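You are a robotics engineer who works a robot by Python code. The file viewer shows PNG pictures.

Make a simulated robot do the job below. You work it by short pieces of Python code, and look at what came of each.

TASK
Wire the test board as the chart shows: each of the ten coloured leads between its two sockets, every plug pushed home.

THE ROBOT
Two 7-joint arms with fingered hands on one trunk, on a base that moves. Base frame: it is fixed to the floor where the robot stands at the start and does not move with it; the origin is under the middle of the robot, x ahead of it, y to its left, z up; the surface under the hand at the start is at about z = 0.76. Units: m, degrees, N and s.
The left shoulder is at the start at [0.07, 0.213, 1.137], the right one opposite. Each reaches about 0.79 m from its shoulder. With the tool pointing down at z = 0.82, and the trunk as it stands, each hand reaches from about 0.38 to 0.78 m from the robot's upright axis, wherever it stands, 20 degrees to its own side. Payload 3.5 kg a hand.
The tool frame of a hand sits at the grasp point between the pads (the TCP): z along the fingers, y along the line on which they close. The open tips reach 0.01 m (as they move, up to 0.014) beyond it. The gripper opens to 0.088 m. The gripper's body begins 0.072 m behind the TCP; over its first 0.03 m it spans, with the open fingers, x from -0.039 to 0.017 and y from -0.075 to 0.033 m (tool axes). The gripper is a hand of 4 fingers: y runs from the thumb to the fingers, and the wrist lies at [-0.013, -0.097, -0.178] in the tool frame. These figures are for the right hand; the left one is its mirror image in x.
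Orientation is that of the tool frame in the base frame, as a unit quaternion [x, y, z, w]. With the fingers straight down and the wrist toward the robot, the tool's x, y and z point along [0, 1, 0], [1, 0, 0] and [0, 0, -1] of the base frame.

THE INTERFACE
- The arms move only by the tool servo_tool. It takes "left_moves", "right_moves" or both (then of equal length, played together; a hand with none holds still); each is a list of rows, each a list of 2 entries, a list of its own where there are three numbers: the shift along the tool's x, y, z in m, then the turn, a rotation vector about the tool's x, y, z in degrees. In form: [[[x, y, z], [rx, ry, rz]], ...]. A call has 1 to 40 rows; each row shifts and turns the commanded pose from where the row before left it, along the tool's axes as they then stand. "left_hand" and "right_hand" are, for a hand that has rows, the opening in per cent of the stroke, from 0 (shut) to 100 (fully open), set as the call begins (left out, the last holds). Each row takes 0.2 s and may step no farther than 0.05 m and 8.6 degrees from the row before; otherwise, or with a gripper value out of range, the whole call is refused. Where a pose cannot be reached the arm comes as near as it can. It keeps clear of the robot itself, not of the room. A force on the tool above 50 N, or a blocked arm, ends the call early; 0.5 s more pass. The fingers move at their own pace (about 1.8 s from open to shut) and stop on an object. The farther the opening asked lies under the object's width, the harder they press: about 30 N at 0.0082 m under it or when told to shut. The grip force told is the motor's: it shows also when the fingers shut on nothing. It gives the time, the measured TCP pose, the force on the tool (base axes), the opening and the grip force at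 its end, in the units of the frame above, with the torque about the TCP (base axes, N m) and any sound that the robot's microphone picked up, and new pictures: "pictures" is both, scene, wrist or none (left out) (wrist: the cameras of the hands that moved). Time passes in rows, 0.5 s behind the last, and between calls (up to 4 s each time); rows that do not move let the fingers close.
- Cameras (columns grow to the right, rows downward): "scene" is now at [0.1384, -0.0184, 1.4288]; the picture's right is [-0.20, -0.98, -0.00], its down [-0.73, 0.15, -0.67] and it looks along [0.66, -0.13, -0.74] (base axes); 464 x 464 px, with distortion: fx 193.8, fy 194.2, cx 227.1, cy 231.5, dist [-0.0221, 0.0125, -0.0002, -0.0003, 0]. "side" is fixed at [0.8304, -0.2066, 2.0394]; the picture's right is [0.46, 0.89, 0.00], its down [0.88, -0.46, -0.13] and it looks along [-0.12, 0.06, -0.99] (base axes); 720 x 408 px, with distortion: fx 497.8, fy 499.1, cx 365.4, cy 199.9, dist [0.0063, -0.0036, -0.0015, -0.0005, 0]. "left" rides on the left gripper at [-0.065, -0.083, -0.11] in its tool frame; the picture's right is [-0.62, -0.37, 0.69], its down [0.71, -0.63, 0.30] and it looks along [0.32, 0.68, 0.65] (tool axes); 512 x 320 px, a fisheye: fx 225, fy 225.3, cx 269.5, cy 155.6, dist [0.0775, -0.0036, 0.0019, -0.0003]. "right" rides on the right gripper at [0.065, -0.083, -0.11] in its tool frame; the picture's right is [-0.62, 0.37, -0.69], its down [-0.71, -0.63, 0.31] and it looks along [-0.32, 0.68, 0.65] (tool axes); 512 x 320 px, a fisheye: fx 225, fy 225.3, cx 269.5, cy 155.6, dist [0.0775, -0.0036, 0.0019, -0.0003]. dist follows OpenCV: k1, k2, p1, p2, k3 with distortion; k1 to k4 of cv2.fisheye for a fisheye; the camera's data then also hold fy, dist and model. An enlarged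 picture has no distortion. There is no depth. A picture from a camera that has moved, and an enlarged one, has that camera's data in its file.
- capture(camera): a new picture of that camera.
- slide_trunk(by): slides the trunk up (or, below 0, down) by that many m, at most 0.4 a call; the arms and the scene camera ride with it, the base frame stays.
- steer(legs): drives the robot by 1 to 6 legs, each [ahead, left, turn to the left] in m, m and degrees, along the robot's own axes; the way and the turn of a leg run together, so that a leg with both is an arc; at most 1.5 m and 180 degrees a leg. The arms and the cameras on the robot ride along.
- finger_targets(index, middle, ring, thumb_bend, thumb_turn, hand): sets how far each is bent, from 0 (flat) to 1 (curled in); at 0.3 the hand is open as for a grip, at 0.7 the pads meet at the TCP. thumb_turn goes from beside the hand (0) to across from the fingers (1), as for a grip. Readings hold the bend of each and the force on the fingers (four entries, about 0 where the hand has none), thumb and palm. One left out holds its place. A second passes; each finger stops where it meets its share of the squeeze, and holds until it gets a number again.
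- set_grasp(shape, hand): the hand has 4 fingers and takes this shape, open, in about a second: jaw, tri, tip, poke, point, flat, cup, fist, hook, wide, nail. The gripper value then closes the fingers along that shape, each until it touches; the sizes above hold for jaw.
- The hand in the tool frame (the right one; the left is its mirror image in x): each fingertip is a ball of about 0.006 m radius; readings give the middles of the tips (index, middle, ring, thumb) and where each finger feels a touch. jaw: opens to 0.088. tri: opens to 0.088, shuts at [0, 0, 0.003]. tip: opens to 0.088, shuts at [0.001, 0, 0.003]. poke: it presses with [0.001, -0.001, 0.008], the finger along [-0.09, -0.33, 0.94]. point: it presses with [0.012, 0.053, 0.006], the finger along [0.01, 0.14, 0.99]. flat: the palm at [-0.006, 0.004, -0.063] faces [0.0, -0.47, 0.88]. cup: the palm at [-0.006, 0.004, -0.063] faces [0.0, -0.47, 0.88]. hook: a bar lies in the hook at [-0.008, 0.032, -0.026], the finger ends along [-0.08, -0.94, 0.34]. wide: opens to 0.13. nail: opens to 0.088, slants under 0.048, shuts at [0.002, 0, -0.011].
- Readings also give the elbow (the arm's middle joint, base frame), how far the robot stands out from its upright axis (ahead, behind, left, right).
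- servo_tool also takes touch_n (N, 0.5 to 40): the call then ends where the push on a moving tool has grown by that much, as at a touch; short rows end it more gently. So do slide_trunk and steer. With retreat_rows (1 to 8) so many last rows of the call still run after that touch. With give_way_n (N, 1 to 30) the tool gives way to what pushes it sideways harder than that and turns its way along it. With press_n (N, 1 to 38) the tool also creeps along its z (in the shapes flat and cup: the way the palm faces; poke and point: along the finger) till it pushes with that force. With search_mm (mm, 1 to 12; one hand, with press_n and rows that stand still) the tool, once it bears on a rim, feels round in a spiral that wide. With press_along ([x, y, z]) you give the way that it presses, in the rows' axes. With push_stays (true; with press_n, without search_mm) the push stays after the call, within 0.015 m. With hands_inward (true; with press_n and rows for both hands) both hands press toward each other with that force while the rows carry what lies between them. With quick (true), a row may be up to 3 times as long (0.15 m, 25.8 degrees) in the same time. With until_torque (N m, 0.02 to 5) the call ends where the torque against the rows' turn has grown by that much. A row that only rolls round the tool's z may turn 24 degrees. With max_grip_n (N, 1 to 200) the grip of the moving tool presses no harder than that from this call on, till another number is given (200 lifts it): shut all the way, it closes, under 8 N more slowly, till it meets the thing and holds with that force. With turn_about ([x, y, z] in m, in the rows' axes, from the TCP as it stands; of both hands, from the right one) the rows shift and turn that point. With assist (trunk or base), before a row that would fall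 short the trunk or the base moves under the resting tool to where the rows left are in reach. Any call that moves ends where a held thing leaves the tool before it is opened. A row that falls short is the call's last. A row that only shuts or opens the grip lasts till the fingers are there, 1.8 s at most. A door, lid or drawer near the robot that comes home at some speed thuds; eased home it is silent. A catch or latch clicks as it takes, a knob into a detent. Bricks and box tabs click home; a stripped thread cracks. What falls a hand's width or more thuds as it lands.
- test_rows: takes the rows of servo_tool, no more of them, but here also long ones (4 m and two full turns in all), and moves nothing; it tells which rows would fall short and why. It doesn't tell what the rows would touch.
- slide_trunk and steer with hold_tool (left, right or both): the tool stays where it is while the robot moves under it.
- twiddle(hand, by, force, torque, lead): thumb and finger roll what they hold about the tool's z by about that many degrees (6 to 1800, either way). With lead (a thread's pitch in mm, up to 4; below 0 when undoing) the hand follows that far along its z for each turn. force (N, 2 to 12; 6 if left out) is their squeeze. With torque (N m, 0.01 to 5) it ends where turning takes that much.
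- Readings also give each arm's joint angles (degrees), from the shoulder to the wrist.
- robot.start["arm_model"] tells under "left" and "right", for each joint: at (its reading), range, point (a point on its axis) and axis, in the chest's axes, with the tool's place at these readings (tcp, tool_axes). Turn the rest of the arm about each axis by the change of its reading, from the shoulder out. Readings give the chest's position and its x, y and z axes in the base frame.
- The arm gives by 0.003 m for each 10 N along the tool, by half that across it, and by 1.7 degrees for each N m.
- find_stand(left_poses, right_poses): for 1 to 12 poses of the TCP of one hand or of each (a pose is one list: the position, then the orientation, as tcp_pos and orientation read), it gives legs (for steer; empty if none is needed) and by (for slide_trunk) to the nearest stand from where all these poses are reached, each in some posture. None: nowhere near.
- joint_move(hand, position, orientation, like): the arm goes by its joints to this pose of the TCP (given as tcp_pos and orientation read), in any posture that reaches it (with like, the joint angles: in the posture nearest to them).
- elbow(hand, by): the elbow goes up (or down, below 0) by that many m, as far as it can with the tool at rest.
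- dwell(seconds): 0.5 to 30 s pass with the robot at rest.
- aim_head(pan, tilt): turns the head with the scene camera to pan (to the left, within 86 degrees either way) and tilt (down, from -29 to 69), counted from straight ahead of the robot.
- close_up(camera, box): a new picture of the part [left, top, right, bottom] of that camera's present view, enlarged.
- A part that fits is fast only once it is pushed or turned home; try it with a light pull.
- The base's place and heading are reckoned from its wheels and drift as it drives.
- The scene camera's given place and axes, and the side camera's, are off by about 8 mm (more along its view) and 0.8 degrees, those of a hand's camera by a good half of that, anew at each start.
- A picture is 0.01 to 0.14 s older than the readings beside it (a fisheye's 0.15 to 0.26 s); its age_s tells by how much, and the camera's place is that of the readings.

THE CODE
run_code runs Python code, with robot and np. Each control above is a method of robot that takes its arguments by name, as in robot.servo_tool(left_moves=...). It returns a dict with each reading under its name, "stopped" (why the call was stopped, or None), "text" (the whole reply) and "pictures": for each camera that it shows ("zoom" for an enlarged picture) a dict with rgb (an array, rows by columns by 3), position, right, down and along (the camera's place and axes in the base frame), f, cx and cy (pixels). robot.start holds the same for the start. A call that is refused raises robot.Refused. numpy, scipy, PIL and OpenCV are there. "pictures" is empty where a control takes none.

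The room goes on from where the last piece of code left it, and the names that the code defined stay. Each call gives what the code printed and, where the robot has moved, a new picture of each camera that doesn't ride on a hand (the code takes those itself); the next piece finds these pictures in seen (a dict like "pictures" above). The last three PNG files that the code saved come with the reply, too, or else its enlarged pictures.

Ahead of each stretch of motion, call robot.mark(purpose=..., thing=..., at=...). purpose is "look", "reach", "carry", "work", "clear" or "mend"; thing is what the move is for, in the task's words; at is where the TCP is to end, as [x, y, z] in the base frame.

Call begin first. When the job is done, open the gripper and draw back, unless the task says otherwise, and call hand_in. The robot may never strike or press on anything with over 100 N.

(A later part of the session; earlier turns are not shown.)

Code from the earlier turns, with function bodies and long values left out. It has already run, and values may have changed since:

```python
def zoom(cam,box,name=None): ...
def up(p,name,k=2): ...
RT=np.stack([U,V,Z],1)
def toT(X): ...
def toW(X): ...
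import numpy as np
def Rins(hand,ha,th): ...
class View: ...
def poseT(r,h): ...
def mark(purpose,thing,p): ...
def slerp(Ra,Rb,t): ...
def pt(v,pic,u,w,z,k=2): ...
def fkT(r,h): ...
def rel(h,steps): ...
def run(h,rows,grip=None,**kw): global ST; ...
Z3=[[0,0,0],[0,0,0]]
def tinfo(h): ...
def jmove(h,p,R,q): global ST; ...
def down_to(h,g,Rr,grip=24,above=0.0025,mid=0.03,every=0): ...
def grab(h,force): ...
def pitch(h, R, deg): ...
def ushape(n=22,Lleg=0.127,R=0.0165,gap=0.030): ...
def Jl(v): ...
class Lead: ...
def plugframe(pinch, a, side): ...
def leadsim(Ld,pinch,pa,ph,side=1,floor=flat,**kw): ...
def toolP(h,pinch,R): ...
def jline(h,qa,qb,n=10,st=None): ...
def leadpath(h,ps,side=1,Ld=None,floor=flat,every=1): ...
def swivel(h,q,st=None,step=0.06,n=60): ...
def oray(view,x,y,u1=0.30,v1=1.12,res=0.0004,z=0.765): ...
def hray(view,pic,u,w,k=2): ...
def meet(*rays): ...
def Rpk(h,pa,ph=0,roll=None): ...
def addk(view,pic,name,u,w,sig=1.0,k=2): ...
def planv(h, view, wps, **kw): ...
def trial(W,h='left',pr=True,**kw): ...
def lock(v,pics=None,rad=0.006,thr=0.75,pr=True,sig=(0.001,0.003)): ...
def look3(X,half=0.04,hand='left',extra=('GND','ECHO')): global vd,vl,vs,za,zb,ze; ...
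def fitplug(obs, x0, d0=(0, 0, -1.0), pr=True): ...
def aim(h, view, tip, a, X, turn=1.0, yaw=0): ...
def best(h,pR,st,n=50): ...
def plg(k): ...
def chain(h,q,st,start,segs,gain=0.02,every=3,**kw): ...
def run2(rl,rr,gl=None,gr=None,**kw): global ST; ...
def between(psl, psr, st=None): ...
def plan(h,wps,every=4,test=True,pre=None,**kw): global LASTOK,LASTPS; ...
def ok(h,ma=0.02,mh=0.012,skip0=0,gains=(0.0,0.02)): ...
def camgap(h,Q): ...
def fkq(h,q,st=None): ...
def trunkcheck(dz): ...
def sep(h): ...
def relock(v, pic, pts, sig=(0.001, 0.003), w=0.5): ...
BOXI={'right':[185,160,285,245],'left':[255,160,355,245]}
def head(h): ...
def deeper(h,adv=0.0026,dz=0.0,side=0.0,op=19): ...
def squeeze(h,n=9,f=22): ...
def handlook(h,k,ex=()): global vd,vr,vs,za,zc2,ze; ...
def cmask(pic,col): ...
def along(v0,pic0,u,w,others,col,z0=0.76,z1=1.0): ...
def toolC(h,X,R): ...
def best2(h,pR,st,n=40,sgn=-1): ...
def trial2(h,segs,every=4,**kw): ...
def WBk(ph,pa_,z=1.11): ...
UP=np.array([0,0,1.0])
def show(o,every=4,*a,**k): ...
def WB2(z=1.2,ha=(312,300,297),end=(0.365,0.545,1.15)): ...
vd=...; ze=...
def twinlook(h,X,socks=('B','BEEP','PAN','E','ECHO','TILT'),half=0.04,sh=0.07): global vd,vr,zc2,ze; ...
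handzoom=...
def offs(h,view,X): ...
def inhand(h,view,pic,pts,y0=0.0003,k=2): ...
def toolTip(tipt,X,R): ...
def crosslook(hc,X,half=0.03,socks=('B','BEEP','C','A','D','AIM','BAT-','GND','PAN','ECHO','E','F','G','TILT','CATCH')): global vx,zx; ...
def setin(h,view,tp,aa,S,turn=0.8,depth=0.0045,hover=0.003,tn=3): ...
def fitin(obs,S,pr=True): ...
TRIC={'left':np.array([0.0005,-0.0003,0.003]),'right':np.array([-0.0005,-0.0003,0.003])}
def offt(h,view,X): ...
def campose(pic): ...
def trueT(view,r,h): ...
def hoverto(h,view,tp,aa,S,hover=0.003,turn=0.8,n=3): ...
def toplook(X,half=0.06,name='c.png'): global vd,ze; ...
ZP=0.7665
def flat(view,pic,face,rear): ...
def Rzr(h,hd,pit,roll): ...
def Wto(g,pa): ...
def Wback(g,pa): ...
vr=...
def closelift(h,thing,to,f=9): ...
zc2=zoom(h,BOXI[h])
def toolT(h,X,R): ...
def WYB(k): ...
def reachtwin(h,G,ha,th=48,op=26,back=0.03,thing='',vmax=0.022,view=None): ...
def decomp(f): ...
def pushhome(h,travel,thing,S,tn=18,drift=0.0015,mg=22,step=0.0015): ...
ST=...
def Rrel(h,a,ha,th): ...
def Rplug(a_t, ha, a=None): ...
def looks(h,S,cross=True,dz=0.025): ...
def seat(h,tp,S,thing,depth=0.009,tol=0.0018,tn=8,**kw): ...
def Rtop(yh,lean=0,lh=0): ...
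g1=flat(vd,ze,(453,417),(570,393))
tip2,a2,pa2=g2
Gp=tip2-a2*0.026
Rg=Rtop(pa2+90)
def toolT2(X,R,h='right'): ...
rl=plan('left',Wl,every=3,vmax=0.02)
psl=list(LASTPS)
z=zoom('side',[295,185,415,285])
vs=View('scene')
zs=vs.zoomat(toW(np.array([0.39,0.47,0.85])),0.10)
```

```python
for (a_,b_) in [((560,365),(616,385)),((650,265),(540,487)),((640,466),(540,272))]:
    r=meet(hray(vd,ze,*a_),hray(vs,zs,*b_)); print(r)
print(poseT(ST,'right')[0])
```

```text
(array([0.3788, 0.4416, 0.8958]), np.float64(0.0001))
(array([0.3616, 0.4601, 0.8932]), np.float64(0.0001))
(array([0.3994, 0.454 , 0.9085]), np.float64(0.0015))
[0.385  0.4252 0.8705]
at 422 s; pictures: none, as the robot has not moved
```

```python
p0,R0=poseT(ST,'right')
Wr=[(np.array([0.392,0.46,0.892]),R0),(np.array([0.40,0.512,0.912]),R0),(np.array([0.406,0.568,0.905]),R0)]
rr=plan('right',Wr,every=0,vmax=0.014); psr=list(LASTPS); okr=ok('right')
Wl=[(np.array([0.43,0.62,0.95]),Rins('left',300,44)),(np.array([0.37,0.70,1.01]),Rins('left',305,44))]
rl=plan('left',Wl,every=0,vmax=0.022); psl=list(LASTPS); okl=ok('left')
if okr and okl and between(psl,psr)>0.03:
    mark('work','yellow lead, cord away from sockets B to D',psr[-1][0])
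    run2(rl,rr)
    z=zoom('scene',[165,220,275,330]); up(z,'a.png',2)
    z=zoom('side',[295,185,435,285]); up(z,'b.png',2)
```

```text
gain 0.0 arm 0.122 chart @13 hand 0.060 plugs @3 maxerr 0.000 end q [ 106    0   11   73  -53  -37 -130]
gain 0.02 arm 0.123 chart @13 hand 0.060 plugs @3 maxerr 0.000 end q [ 106    6   22   77  -38  -42 -140]
14 rows: every row is in reach
gain 0.0 arm 0.056 rover @0 hand 0.054 rover @2 maxerr 0.000 end q [ 129   17  -18   95  -75  -44 -135]
gain 0.02 arm 0.056 rover @0 hand 0.054 rover @2 maxerr 0.000 end q [ 134   29   -4   99  -49  -52 -146]
12 rows: every row is in reach
arms apart 0.110 @1
left stop: None T [0.3698 0.7008 1.0102] F [-0.3488  1.1525  0.4   ] w 0.0236 grip 0.0 q [ 131   19  -16   98  -70  -46 -137] el [0.21 0.85 1.35] zc 1.183
    {"left joints allow a turn about the tool's z of": [40.0, -150.0], "right joints allow a turn about the tool's z of": [160.0, -40.0]}
right stop: None T [0.4071 0.5676 0.9044] F [ 0.556  -0.3176 -0.8   ] w 0.0262 grip 0.0 q [ 107    0   10   74  -54  -36 -130] el [0.27 0.32 1.24] zc 1.183
    {"left joints allow a turn about the tool's z of": [40.0, -150.0], "right joints allow a turn about the tool's z of": [160.0, -40.0]}
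at 426 s; pictures: scene, side, a.png, b.png
```

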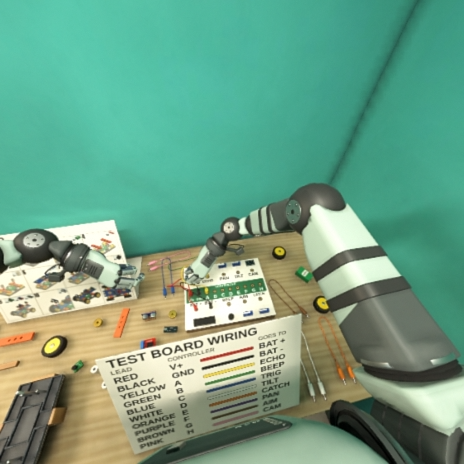

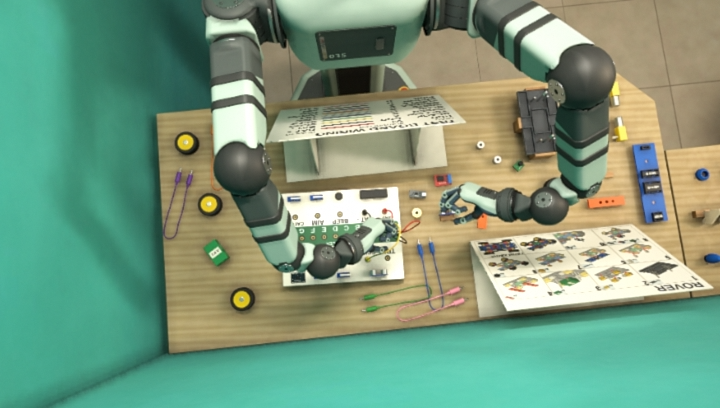

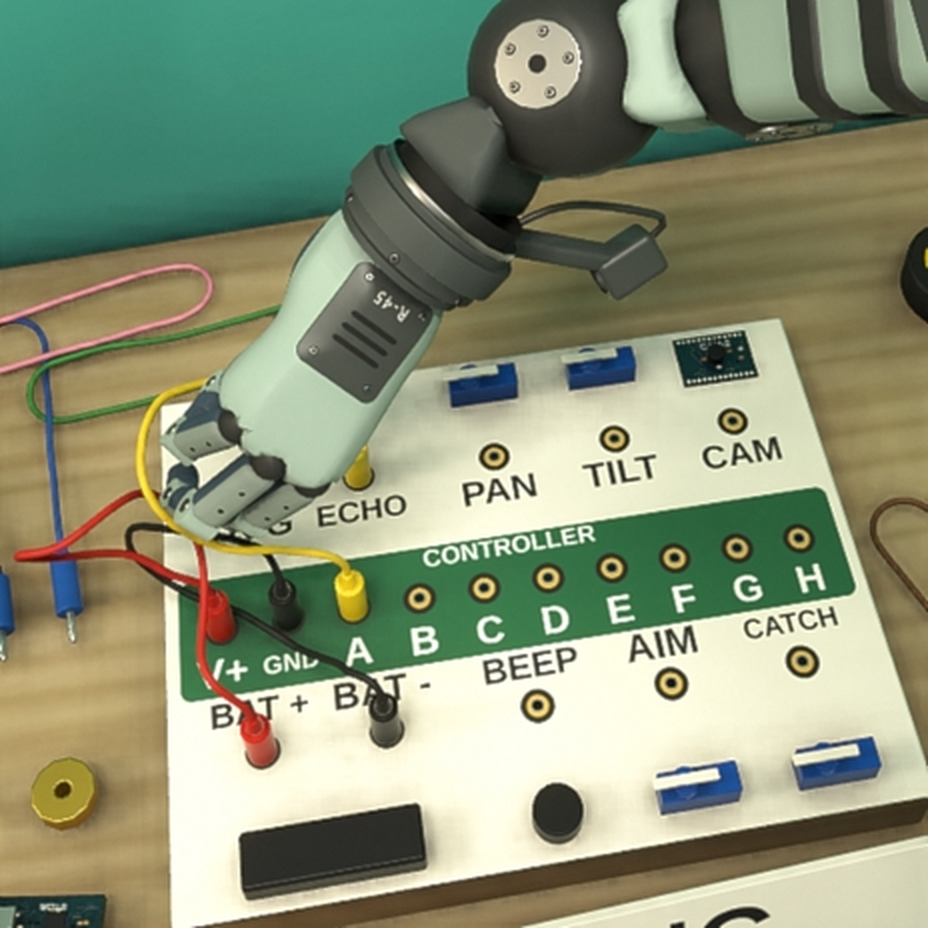

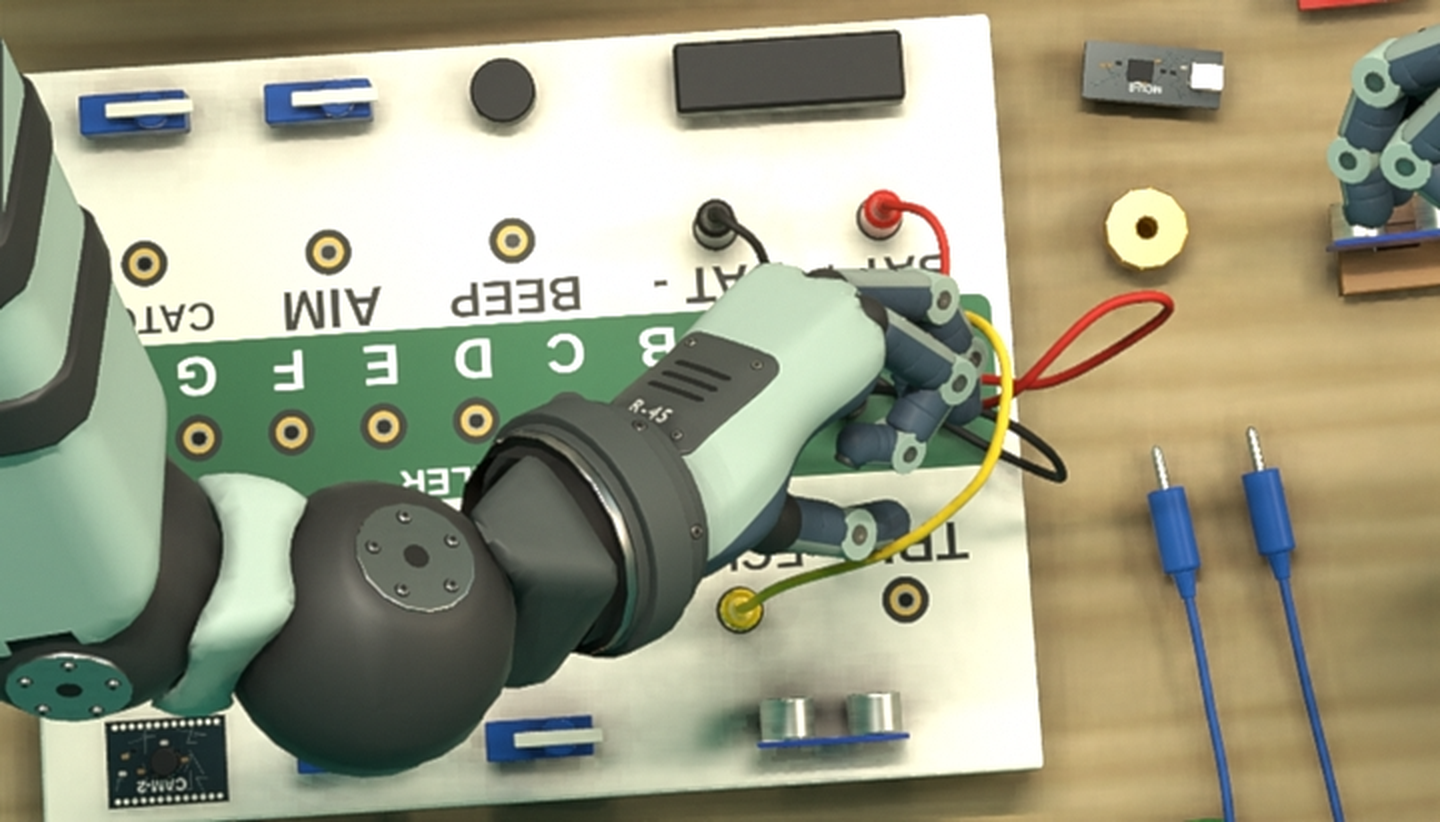

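```python
p0,R0=poseT(ST,'right')
Wr=[(np.array([0.395,0.52,0.925]),R0),toolT2((0.425,0.465,0.975),slerp(R0,Rg,0.22)),toolT2((0.50,0.46,0.965),slerp(R0,Rg,0.62)),toolT2((0.556,0.502,0.885),slerp(R0,Rg,0.95)),toolT2(Gp+UP*0.055,Rg),toolT2(Gp+UP*0.022,Rg)]
rr=plan('right',Wr,every=0,vmax=0.025); psr=list(LASTPS); okr=ok('right')
if okr and between([],psr)>0.03:
    mark('reach','green lead',psr[-1][0])
    run('right',rr+[Z3]*2,grip=22)
    handzoom('right',Gp+UP*0.01,0.04)
    z=zoom('scene',[165,220,275,330]); up(z,'a.png',2)
    print(ST['right_fingertips'])
```

```text
gain 0.0 arm 0.071 chart @30 hand 0.034 wallB @28 maxerr 0.000 end q [ 89 -14  23  45  23  -3 -10]
gain 0.02 arm 0.054 chart @30 hand 0.034 wallB @28 maxerr 0.000 end q [ 83  -6  51  41  35   7 -36]
31 rows: every row is in reach
arms apart 0.119 @0
right stop: stopped in row 4 (right hand): the held thing left the tool; the commanded pose is now the measured one T [0.3975 0.5373 0.9178] F [0.2421 0.2034 0.3   ] w 0.0187 grip 0.1 q [ 112    2    6   81  -57  -36 -133] el [0.26 0.31 1.26] zc 1.1815
    {"right joints allow a turn about the tool's z of": [150.0, -40.0], 'stopped in row 4 (right hand)': 'the held thing left the tool; the commanded pose is now the measured one'}
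right locked on ['B', 'PAN', 'E', 'BEEP', 'AIM'] err mm 0.09 d [1.3 0.6 1.8] [ 0.08 -0.04 -0.13]
side locked on ['F', 'G', 'BEEP', 'AIM', 'CATCH', 'TRIG', 'PAN'] err mm 0.06 d [0.  0.  0.1] [ 0.   -0.    0.02]
[[0.008, 0.0147, 0.0033], [-0.0076, 0.0145, 0.0034], [-0.021, -0.0061, -0.0471], [0.0006, -0.0157, 0.0024]]
at 428 s; pictures: scene, side, b.png, c.png, a.png
```

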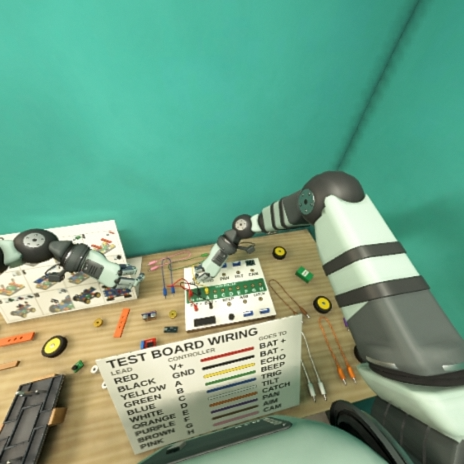

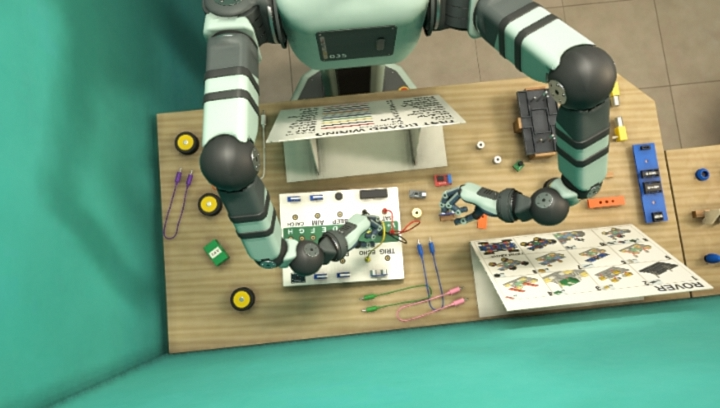

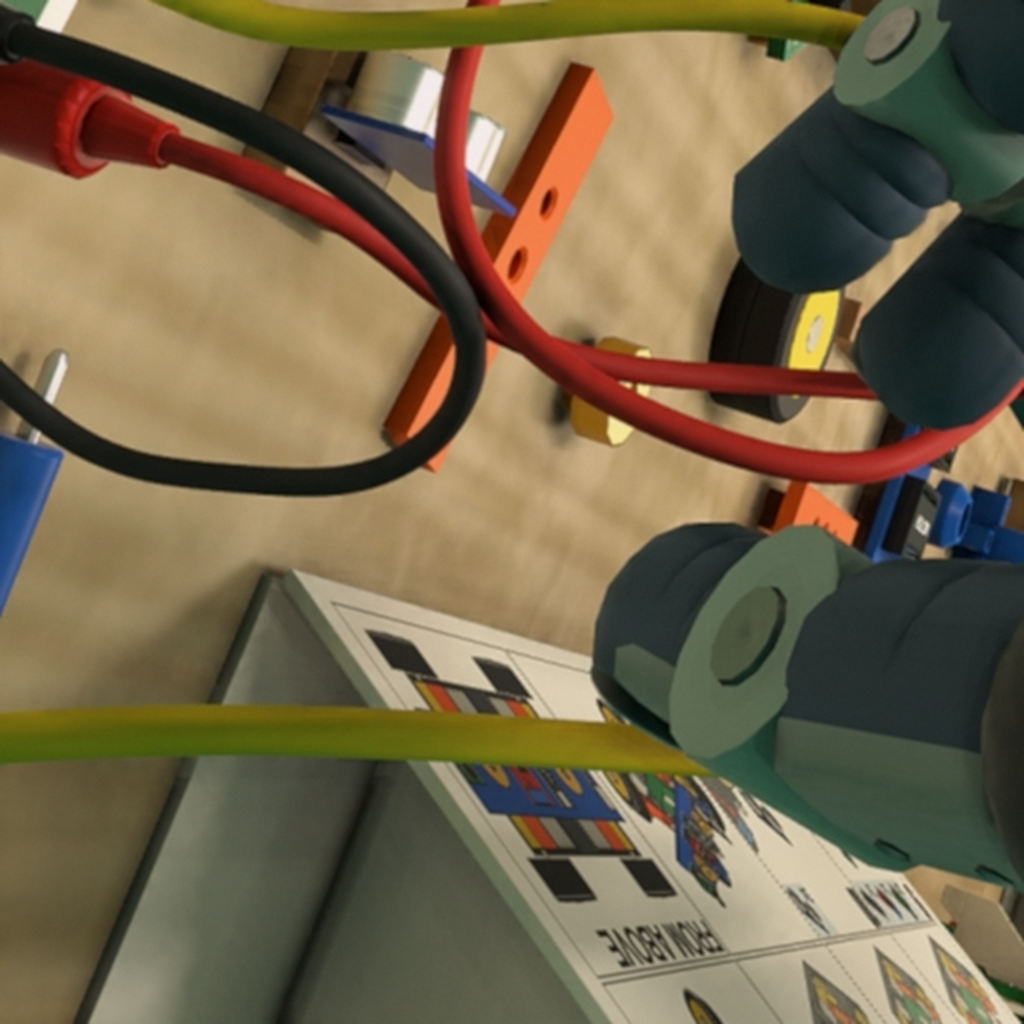

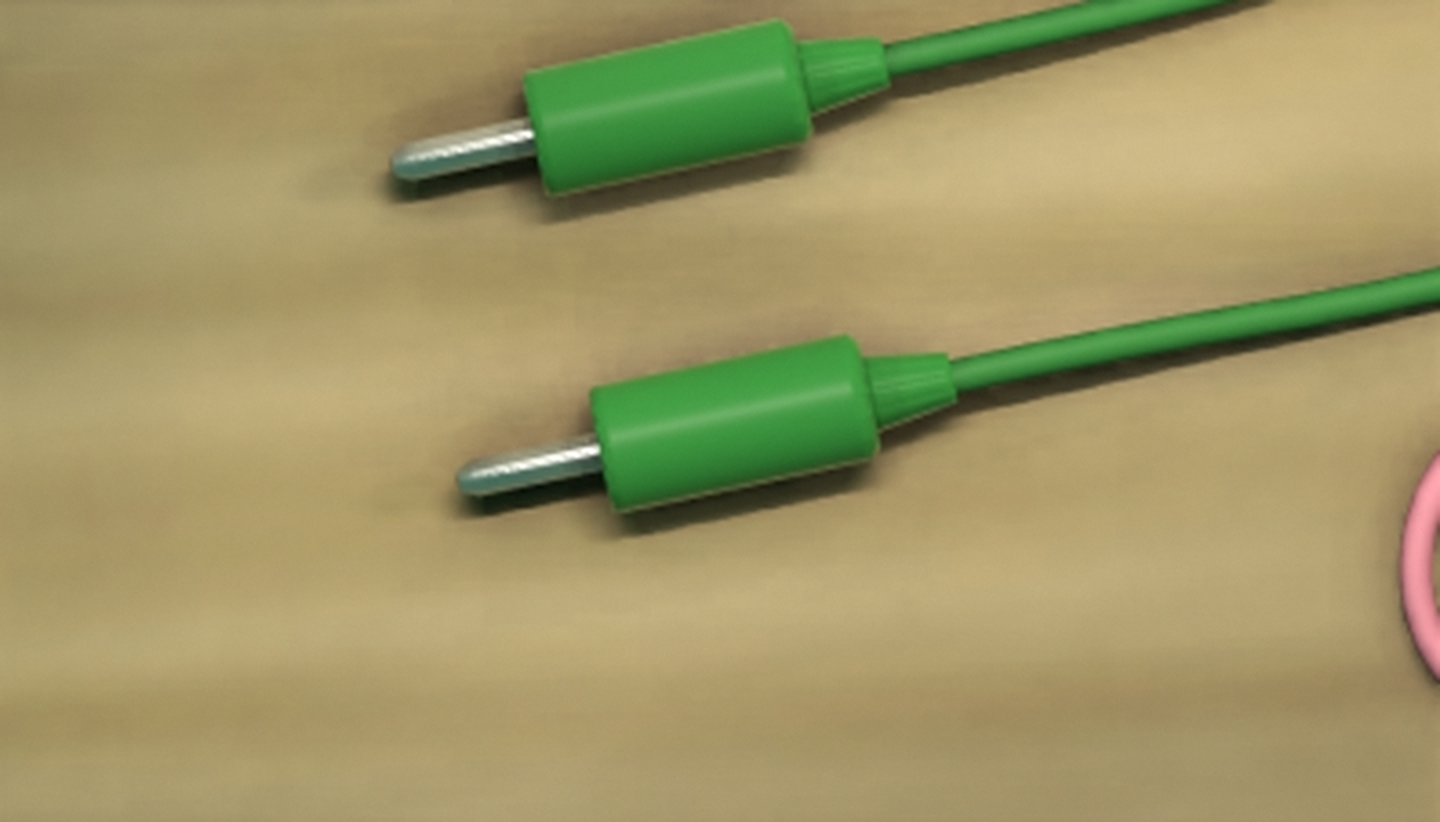

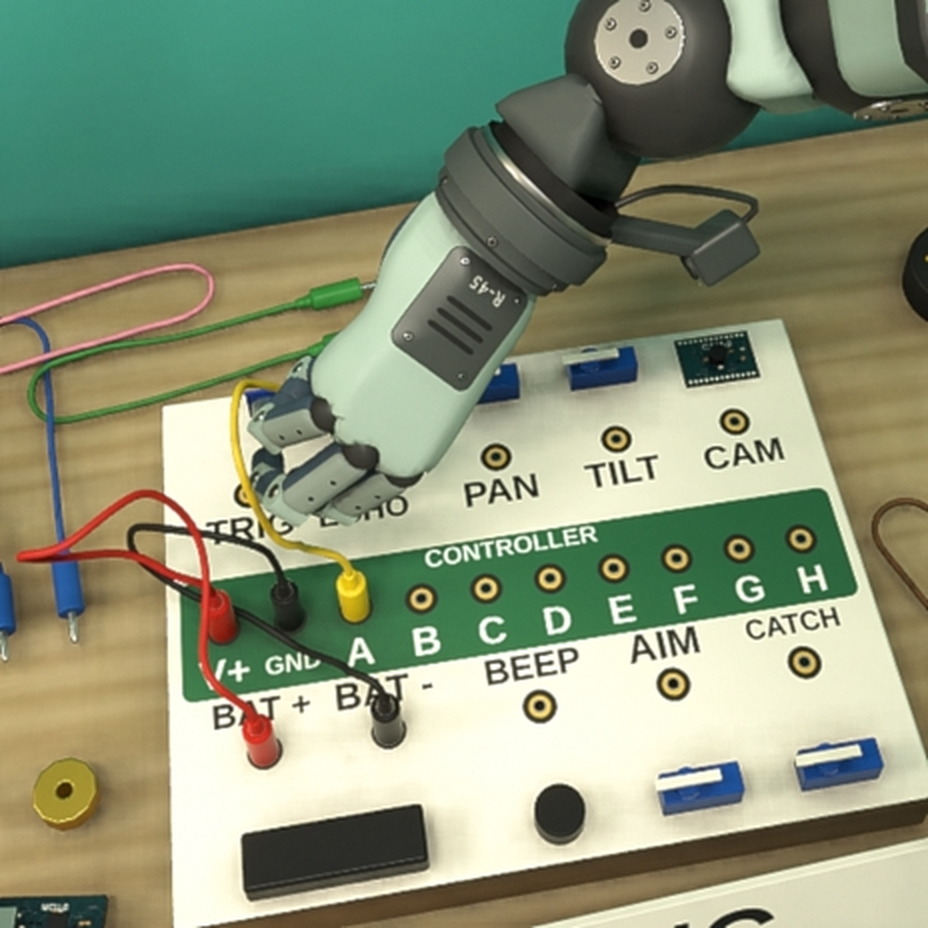

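```python
p0,R0=poseT(ST,'right')
Wr=[(np.array([0.392,0.50,0.93]),R0),toolT2((0.425,0.455,0.975),slerp(R0,Rg,0.22)),toolT2((0.50,0.46,0.965),slerp(R0,Rg,0.62)),toolT2((0.556,0.502,0.885),slerp(R0,Rg,0.95)),toolT2(Gp+UP*0.055,Rg),toolT2(Gp+UP*0.022,Rg)]
rr=plan('right',Wr,every=0,vmax=0.025); psr=list(LASTPS); okr=ok('right')
if okr and between([],psr)>0.03:
    mark('reach','green lead',psr[-1][0])
    run('right',rr+[Z3]*2)
    handzoom('right',Gp+UP*0.01,0.04)
    z=zoom('scene',[165,220,275,330]); up(z,'a.png',2)
    print(ST['right_fingertips'])
```

```text
gain 0.0 arm 0.070 chart @29 hand 0.034 wallB @27 maxerr 0.000 end q [ 89 -14  23  45  23  -4 -10]
gain 0.02 arm 0.053 chart @29 hand 0.034 wallB @27 maxerr 0.000 end q [ 83  -7  50  41  35   7 -35]
30 rows: every row is in reach
arms apart 0.127 @25
right stop: None T [0.5676 0.5193 0.7914] F [ 0.2421  0.2034 -0.3   ] w 0.0193 grip 0.1 q [ 91 -14  22  48  22  -2  -8] el [0.27 0.4  1.16] zc 1.1822
    {'left_mean force': [0.1, 0.1, -0.07], 'right_mean force': [-0.27, -0.07, 0.09], "right joints allow a turn about the tool's z of": [20.0, -50.0]}
right no sockets
side locked on ['F', 'G', 'H', 'CATCH', 'TRIG', 'TILT', 'CAM'] err mm 0.05 d [0.  0.  0.1] [-0.   -0.01  0.02]
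[[0.008, 0.0147, 0.0033], [-0.0076, 0.0145, 0.0034], [-0.021, -0.0061, -0.0471], [0.0006, -0.0157, 0.0024]]
at 435 s; pictures: scene, side, b.png, c.png, a.png
```

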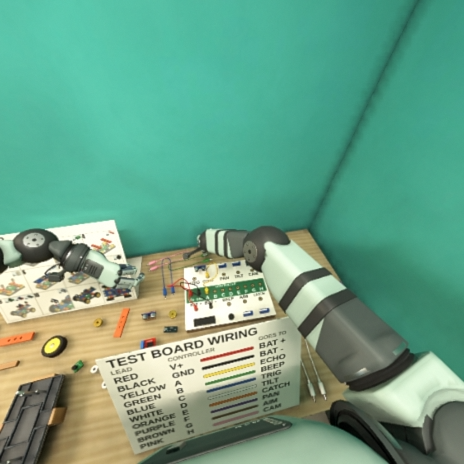

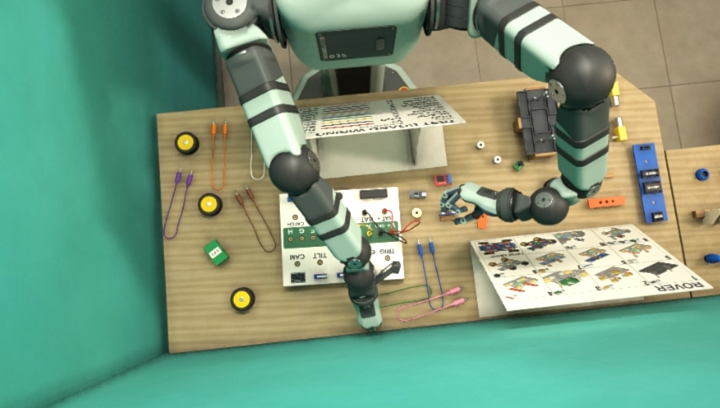

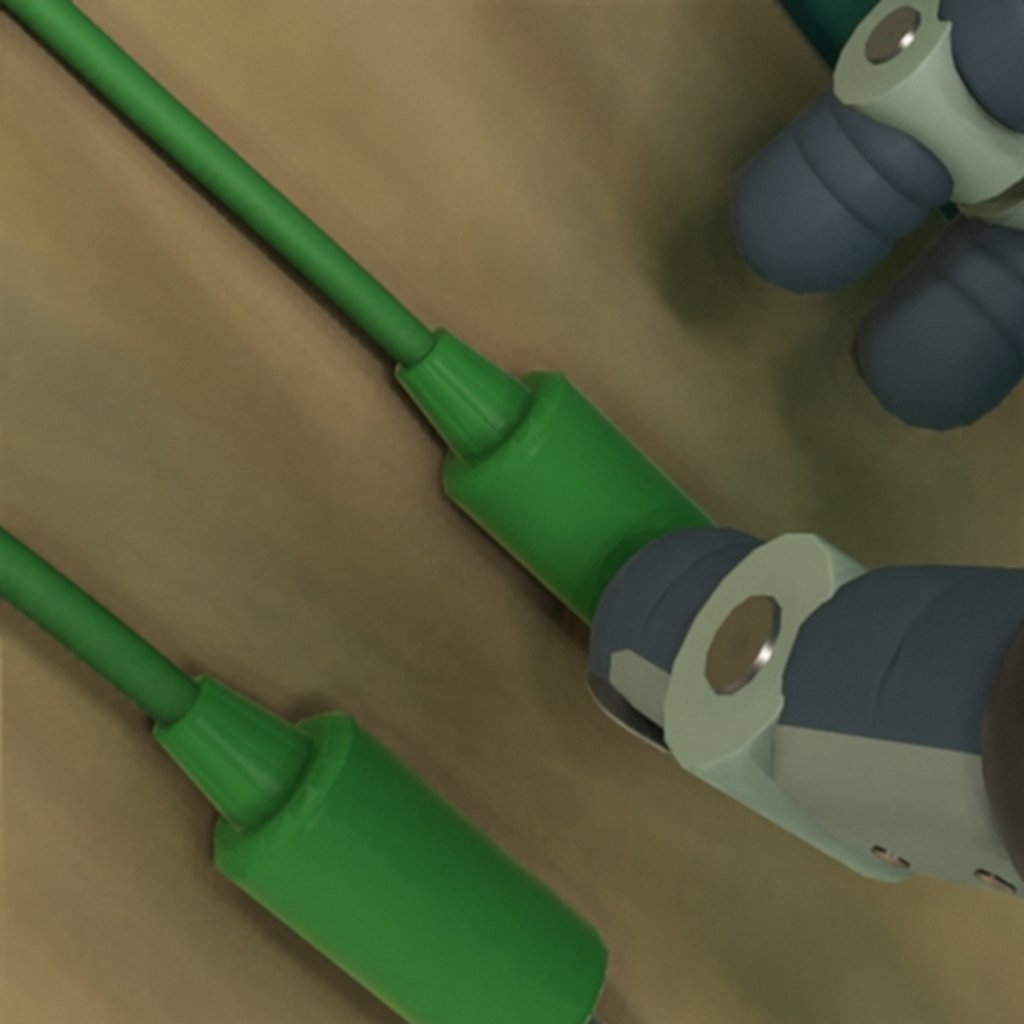

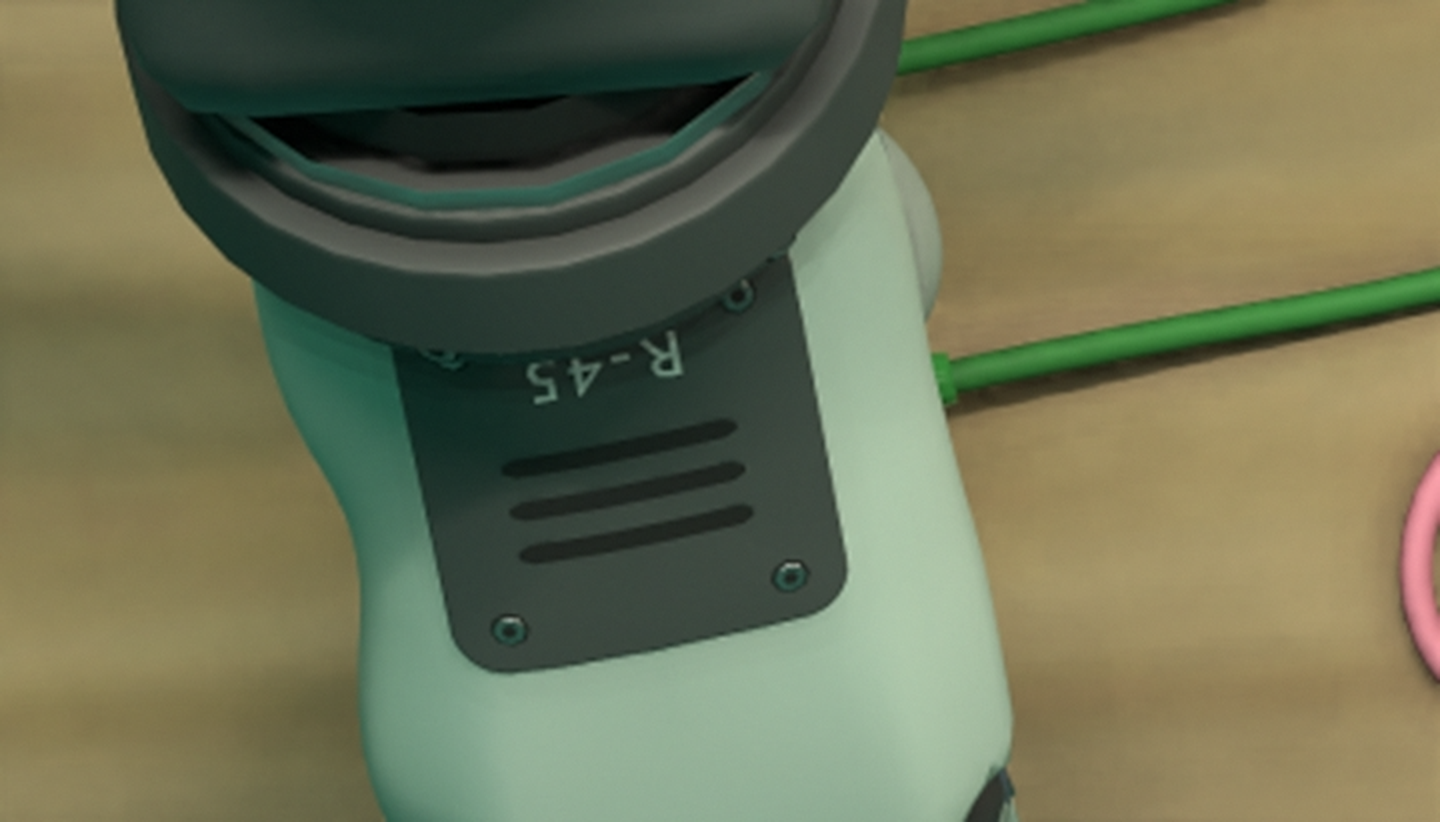

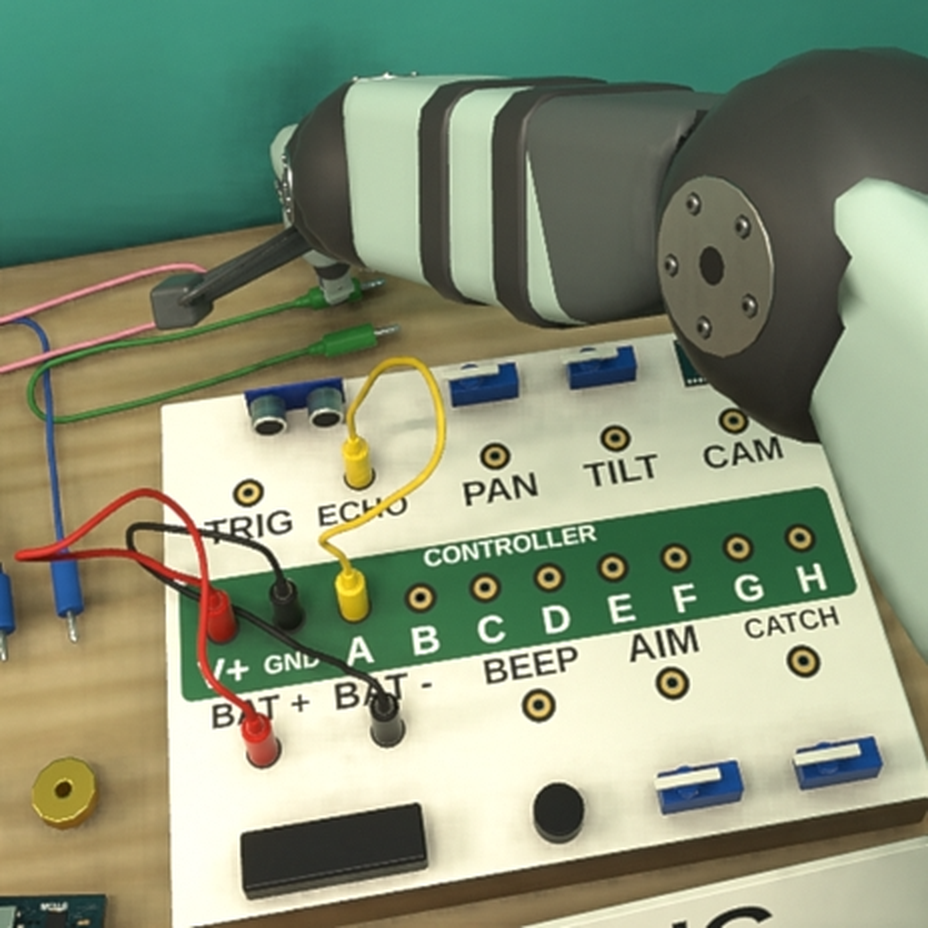

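```python
def camshift(view,pic,prs,pr=True):
    # translation (T frame) to add to the camera's believed place so that its rays pass through the known points
    A=np.zeros((3,3)); b=np.zeros(3); rs=[]
    for X,(u,w) in prs:
        o,d=hray(view,pic,u,w); o=toT(o); d=RT.T@d
        M=np.eye(3)-np.outer(d,d); A+=M; b+=M@(np.array(X)-o); rs.append((M,np.array(X)-o))
    lam=0.004
    t=np.linalg.solve(A+lam*np.eye(3),b)
    if pr: print('cam shift mm',np.round(t*1000,1),'res',np.round([1000*np.linalg.norm(M@(v-t)) for M,v in rs],2))
    return t
tip1,a1,_=g1
t=camshift(vr,zc2,[(tip2-a2*0.0385,(497,432)),(tip2-a2*0.047,(419,352)),(tip1-a1*0.0385,(281,787)),(tip1-a1*0.047,(178,702))])
pt_,Rt=trueT(vr,ST,'right')
c=pt_+Rt@TRIC['right']+t
print('tri centre',c,'need',np.round((Gp-c)*1000,1),'z axis',Rt[:,2],'y',Rt[:,1])
print(pt(vr,zc2,497,432,ZP)-(tip2-a2*0.0385),pt(vr,zc2,281,787,ZP)-(tip1-a1*0.0385))
```

```text
cam shift mm [ 0.9  1.1 -0.5] res [0.16 0.14 0.37 0.2 ]
tri centre [0.5696 0.5188 0.7876] need [ -1.7  -1.7 -21.1] z axis [ 0.001   0.0017 -1.    ] y [0.9955 0.0946 0.0012]
[-0.0008 -0.0013  0.    ] [-0.0006 -0.0017  0.    ]
at 435 s; pictures: none, as the robot has not moved
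```

```python
mark('reach','green lead',Gp)
run('right',rel('right',[(-0.0012,-0.0012,-0.005),(-0.0005,-0.0005,-0.005),(0,0,-0.004),(0,0,-0.003)]+[(0,0,-0.0012)]*6),touch_n=2.5)
tinfo('right'); print(ST['right_fingertips'])
z=zoom('right',BOXI['right']); up(z,'b.png',2)
v=View('scene'); z=v.zoomat(toW(Gp),0.035); up(z,'a.png',1)
```

```text
right stop: stopped in row 10 (right hand): the force on the tool changed by as much as was asked; the commanded pose now lies on the row's line, as far along as the tool got T [0.5648 0.5155 0.7693] F [0.5017 0.0911 0.5   ] w 0.0201 grip 0.1 q [ 88 -14  21  46  21  -2  -8] el [0.26 0.4  1.14] zc 1.1822
    {'right_touch': [None, None, None, [0.0024, -0.0196, 0.0095]], "right joints allow a turn about the tool's z of": [20.0, -40.0], 'stopped in row 10 (right hand)': "the force on the tool changed by as much as was asked; the commanded pose now lies on the row's line, as far along as the tool got"}
  pinch [0.5645 0.5155 0.7653] ff [0.0, 0.0, 0.0, 0.0, 0.5, 0.1] tips [0.008, 0.0147, 0.0033] [0.0006, -0.0157, 0.0024] touch [None, None, None, [0.0024, -0.0196, 0.0095]] depth [None, None, None, 0.0095]
[[0.008, 0.0147, 0.0033], [-0.0076, 0.0145, 0.0034], [-0.021, -0.0061, -0.0471], [0.0006, -0.0157, 0.0024]]
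at 437 s; pictures: scene, side, b.png, a.png
```

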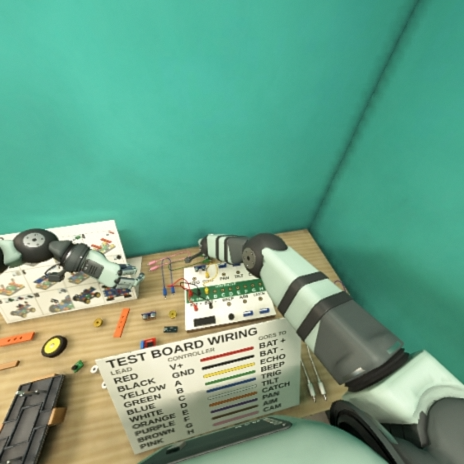

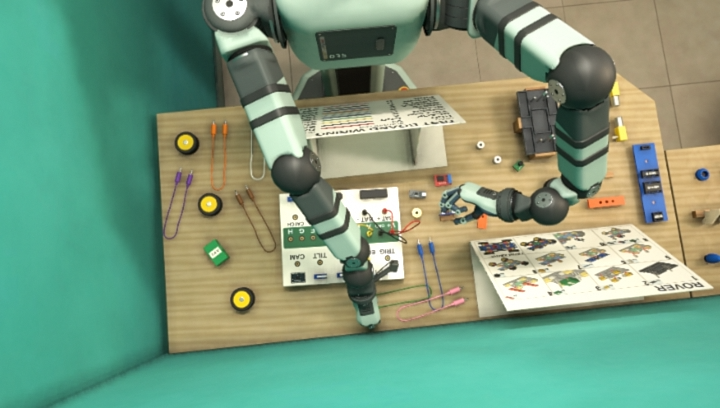

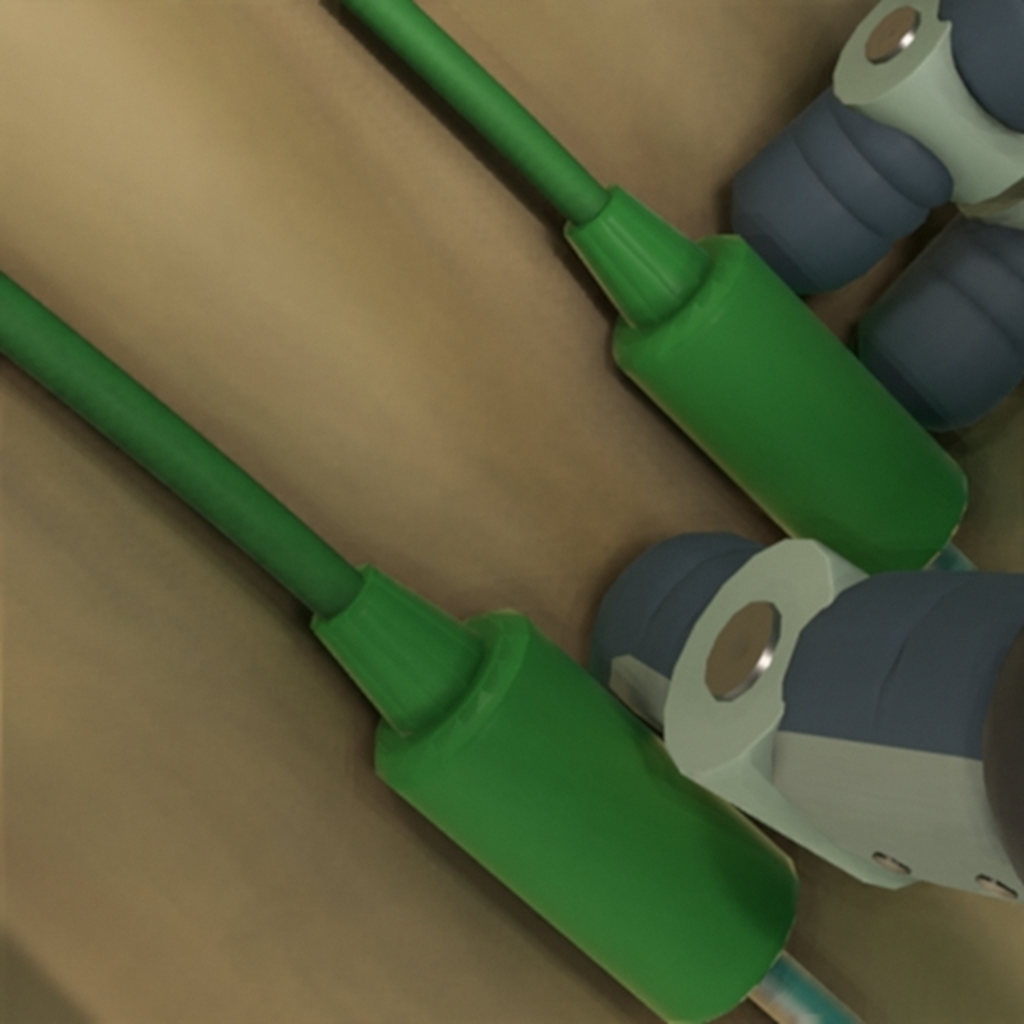

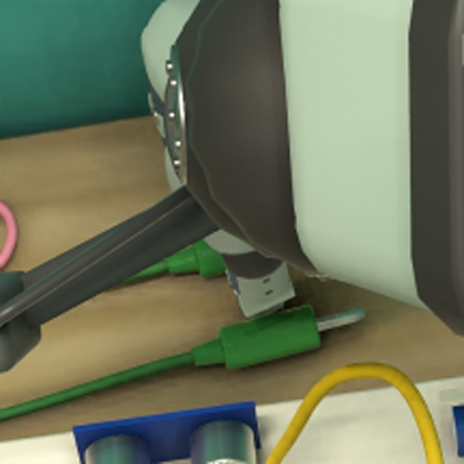

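```python
g=closelift('right','green lead',np.array([0.54,0.65,1.12]),f=6.5)
print(g,ST['right_fingertips'])
z=zoom('right',BOXI['right']); up(z,'b.png',2)
```

```text
right stop: None T [0.5646 0.5155 0.7688] F [-0.4649 -0.1841  2.4   ] w 0.0123 grip 4.8 q [ 87 -14  21  45  21  -2  -8] el [0.26 0.4  1.14] zc 1.1822
    {'left_mean force': [0.08, -0.09, 0.16], 'right_mean force': [-0.62, 0.02, 3.3], 'right_touch': [[0.0074, 0.0084, 0.0041], [-0.0081, 0.0067, 0.0026], None, [0.0014, -0.0078, 0.006]], "right joints allow a turn about the tool's z of": [20.0, -40.0]}
  pinch [0.5643 0.5155 0.7648] ff [1.9, 1.4, 0.0, 0.0, 4.8, 0.1] tips [0.007, 0.0114, 0.0035] [-0.0003, -0.0099, 0.002] touch [[0.0074, 0.0084, 0.0041], [-0.0081, 0.0067, 0.0026], None, [0.0014, -0.0078, 0.006]] depth [0.0041, 0.0026, None, 0.006]
right stop: None T [0.5648 0.5163 0.7787] F [0.9472 0.0524 0.6   ] w 0.0123 grip 5.0 q [ 90 -14  22  48  22  -1  -8] el [0.27 0.4  1.15] zc 1.1822
    {'right_touch': [[0.0074, 0.0072, 0.0031], [-0.0067, 0.0059, 0.0032], None, [0.0007, -0.0047, 0.0032]], "right joints allow a turn about the tool's z of": [20.0, -50.0]}
  pinch [0.5645 0.5163 0.7747] ff [1.5, 1.4, 0.0, 0.0, 2.9, 0.0] tips [0.007, 0.0114, 0.0035] [-0.0003, -0.0099, 0.002] touch [[0.0074, 0.0072, 0.0031], [-0.0067, 0.0059, 0.0032], None, [0.0007, -0.0047, 0.0032]] depth [0.0031, 0.0032, None, 0.0032]
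right stop: None T [0.5651 0.5167 0.7784] F [ 0.1666 -0.1491  0.    ] w 0.0122 grip 7.0 q [ 90 -14  22  48  22  -1  -8] el [0.26 0.4  1.15] zc 1.1822
    {'left_mean force': [0.05, -0.04, -0.07], 'right_mean force': [-0.12, -0.09, -0.07], 'right_touch': [[0.0073, 0.0072, 0.0033], [-0.0069, 0.0067, 0.0026], None, [0.0007, -0.0046, 0.0017]], "right joints allow a turn about the tool's z of": [20.0, -50.0]}
  pinch [0.5648 0.5167 0.7744] ff [2.0, 2.3, 0.1, 0.1, 4.1, 0.0] tips [0.007, 0.0114, 0.0035] [-0.0003, -0.0099, 0.002] touch [[0.0073, 0.0072, 0.0033], [-0.0069, 0.0067, 0.0026], None, [0.0007, -0.0046, 0.0017]] depth [0.0033, 0.0026, None, 0.0017]
False [[0.007, 0.0114, 0.0035], [-0.0076, 0.0109, 0.003], [-0.0213, -0.003, -0.0548], [-0.0003, -0.0099, 0.002]]
at 441 s; pictures: scene, side, b.png
```

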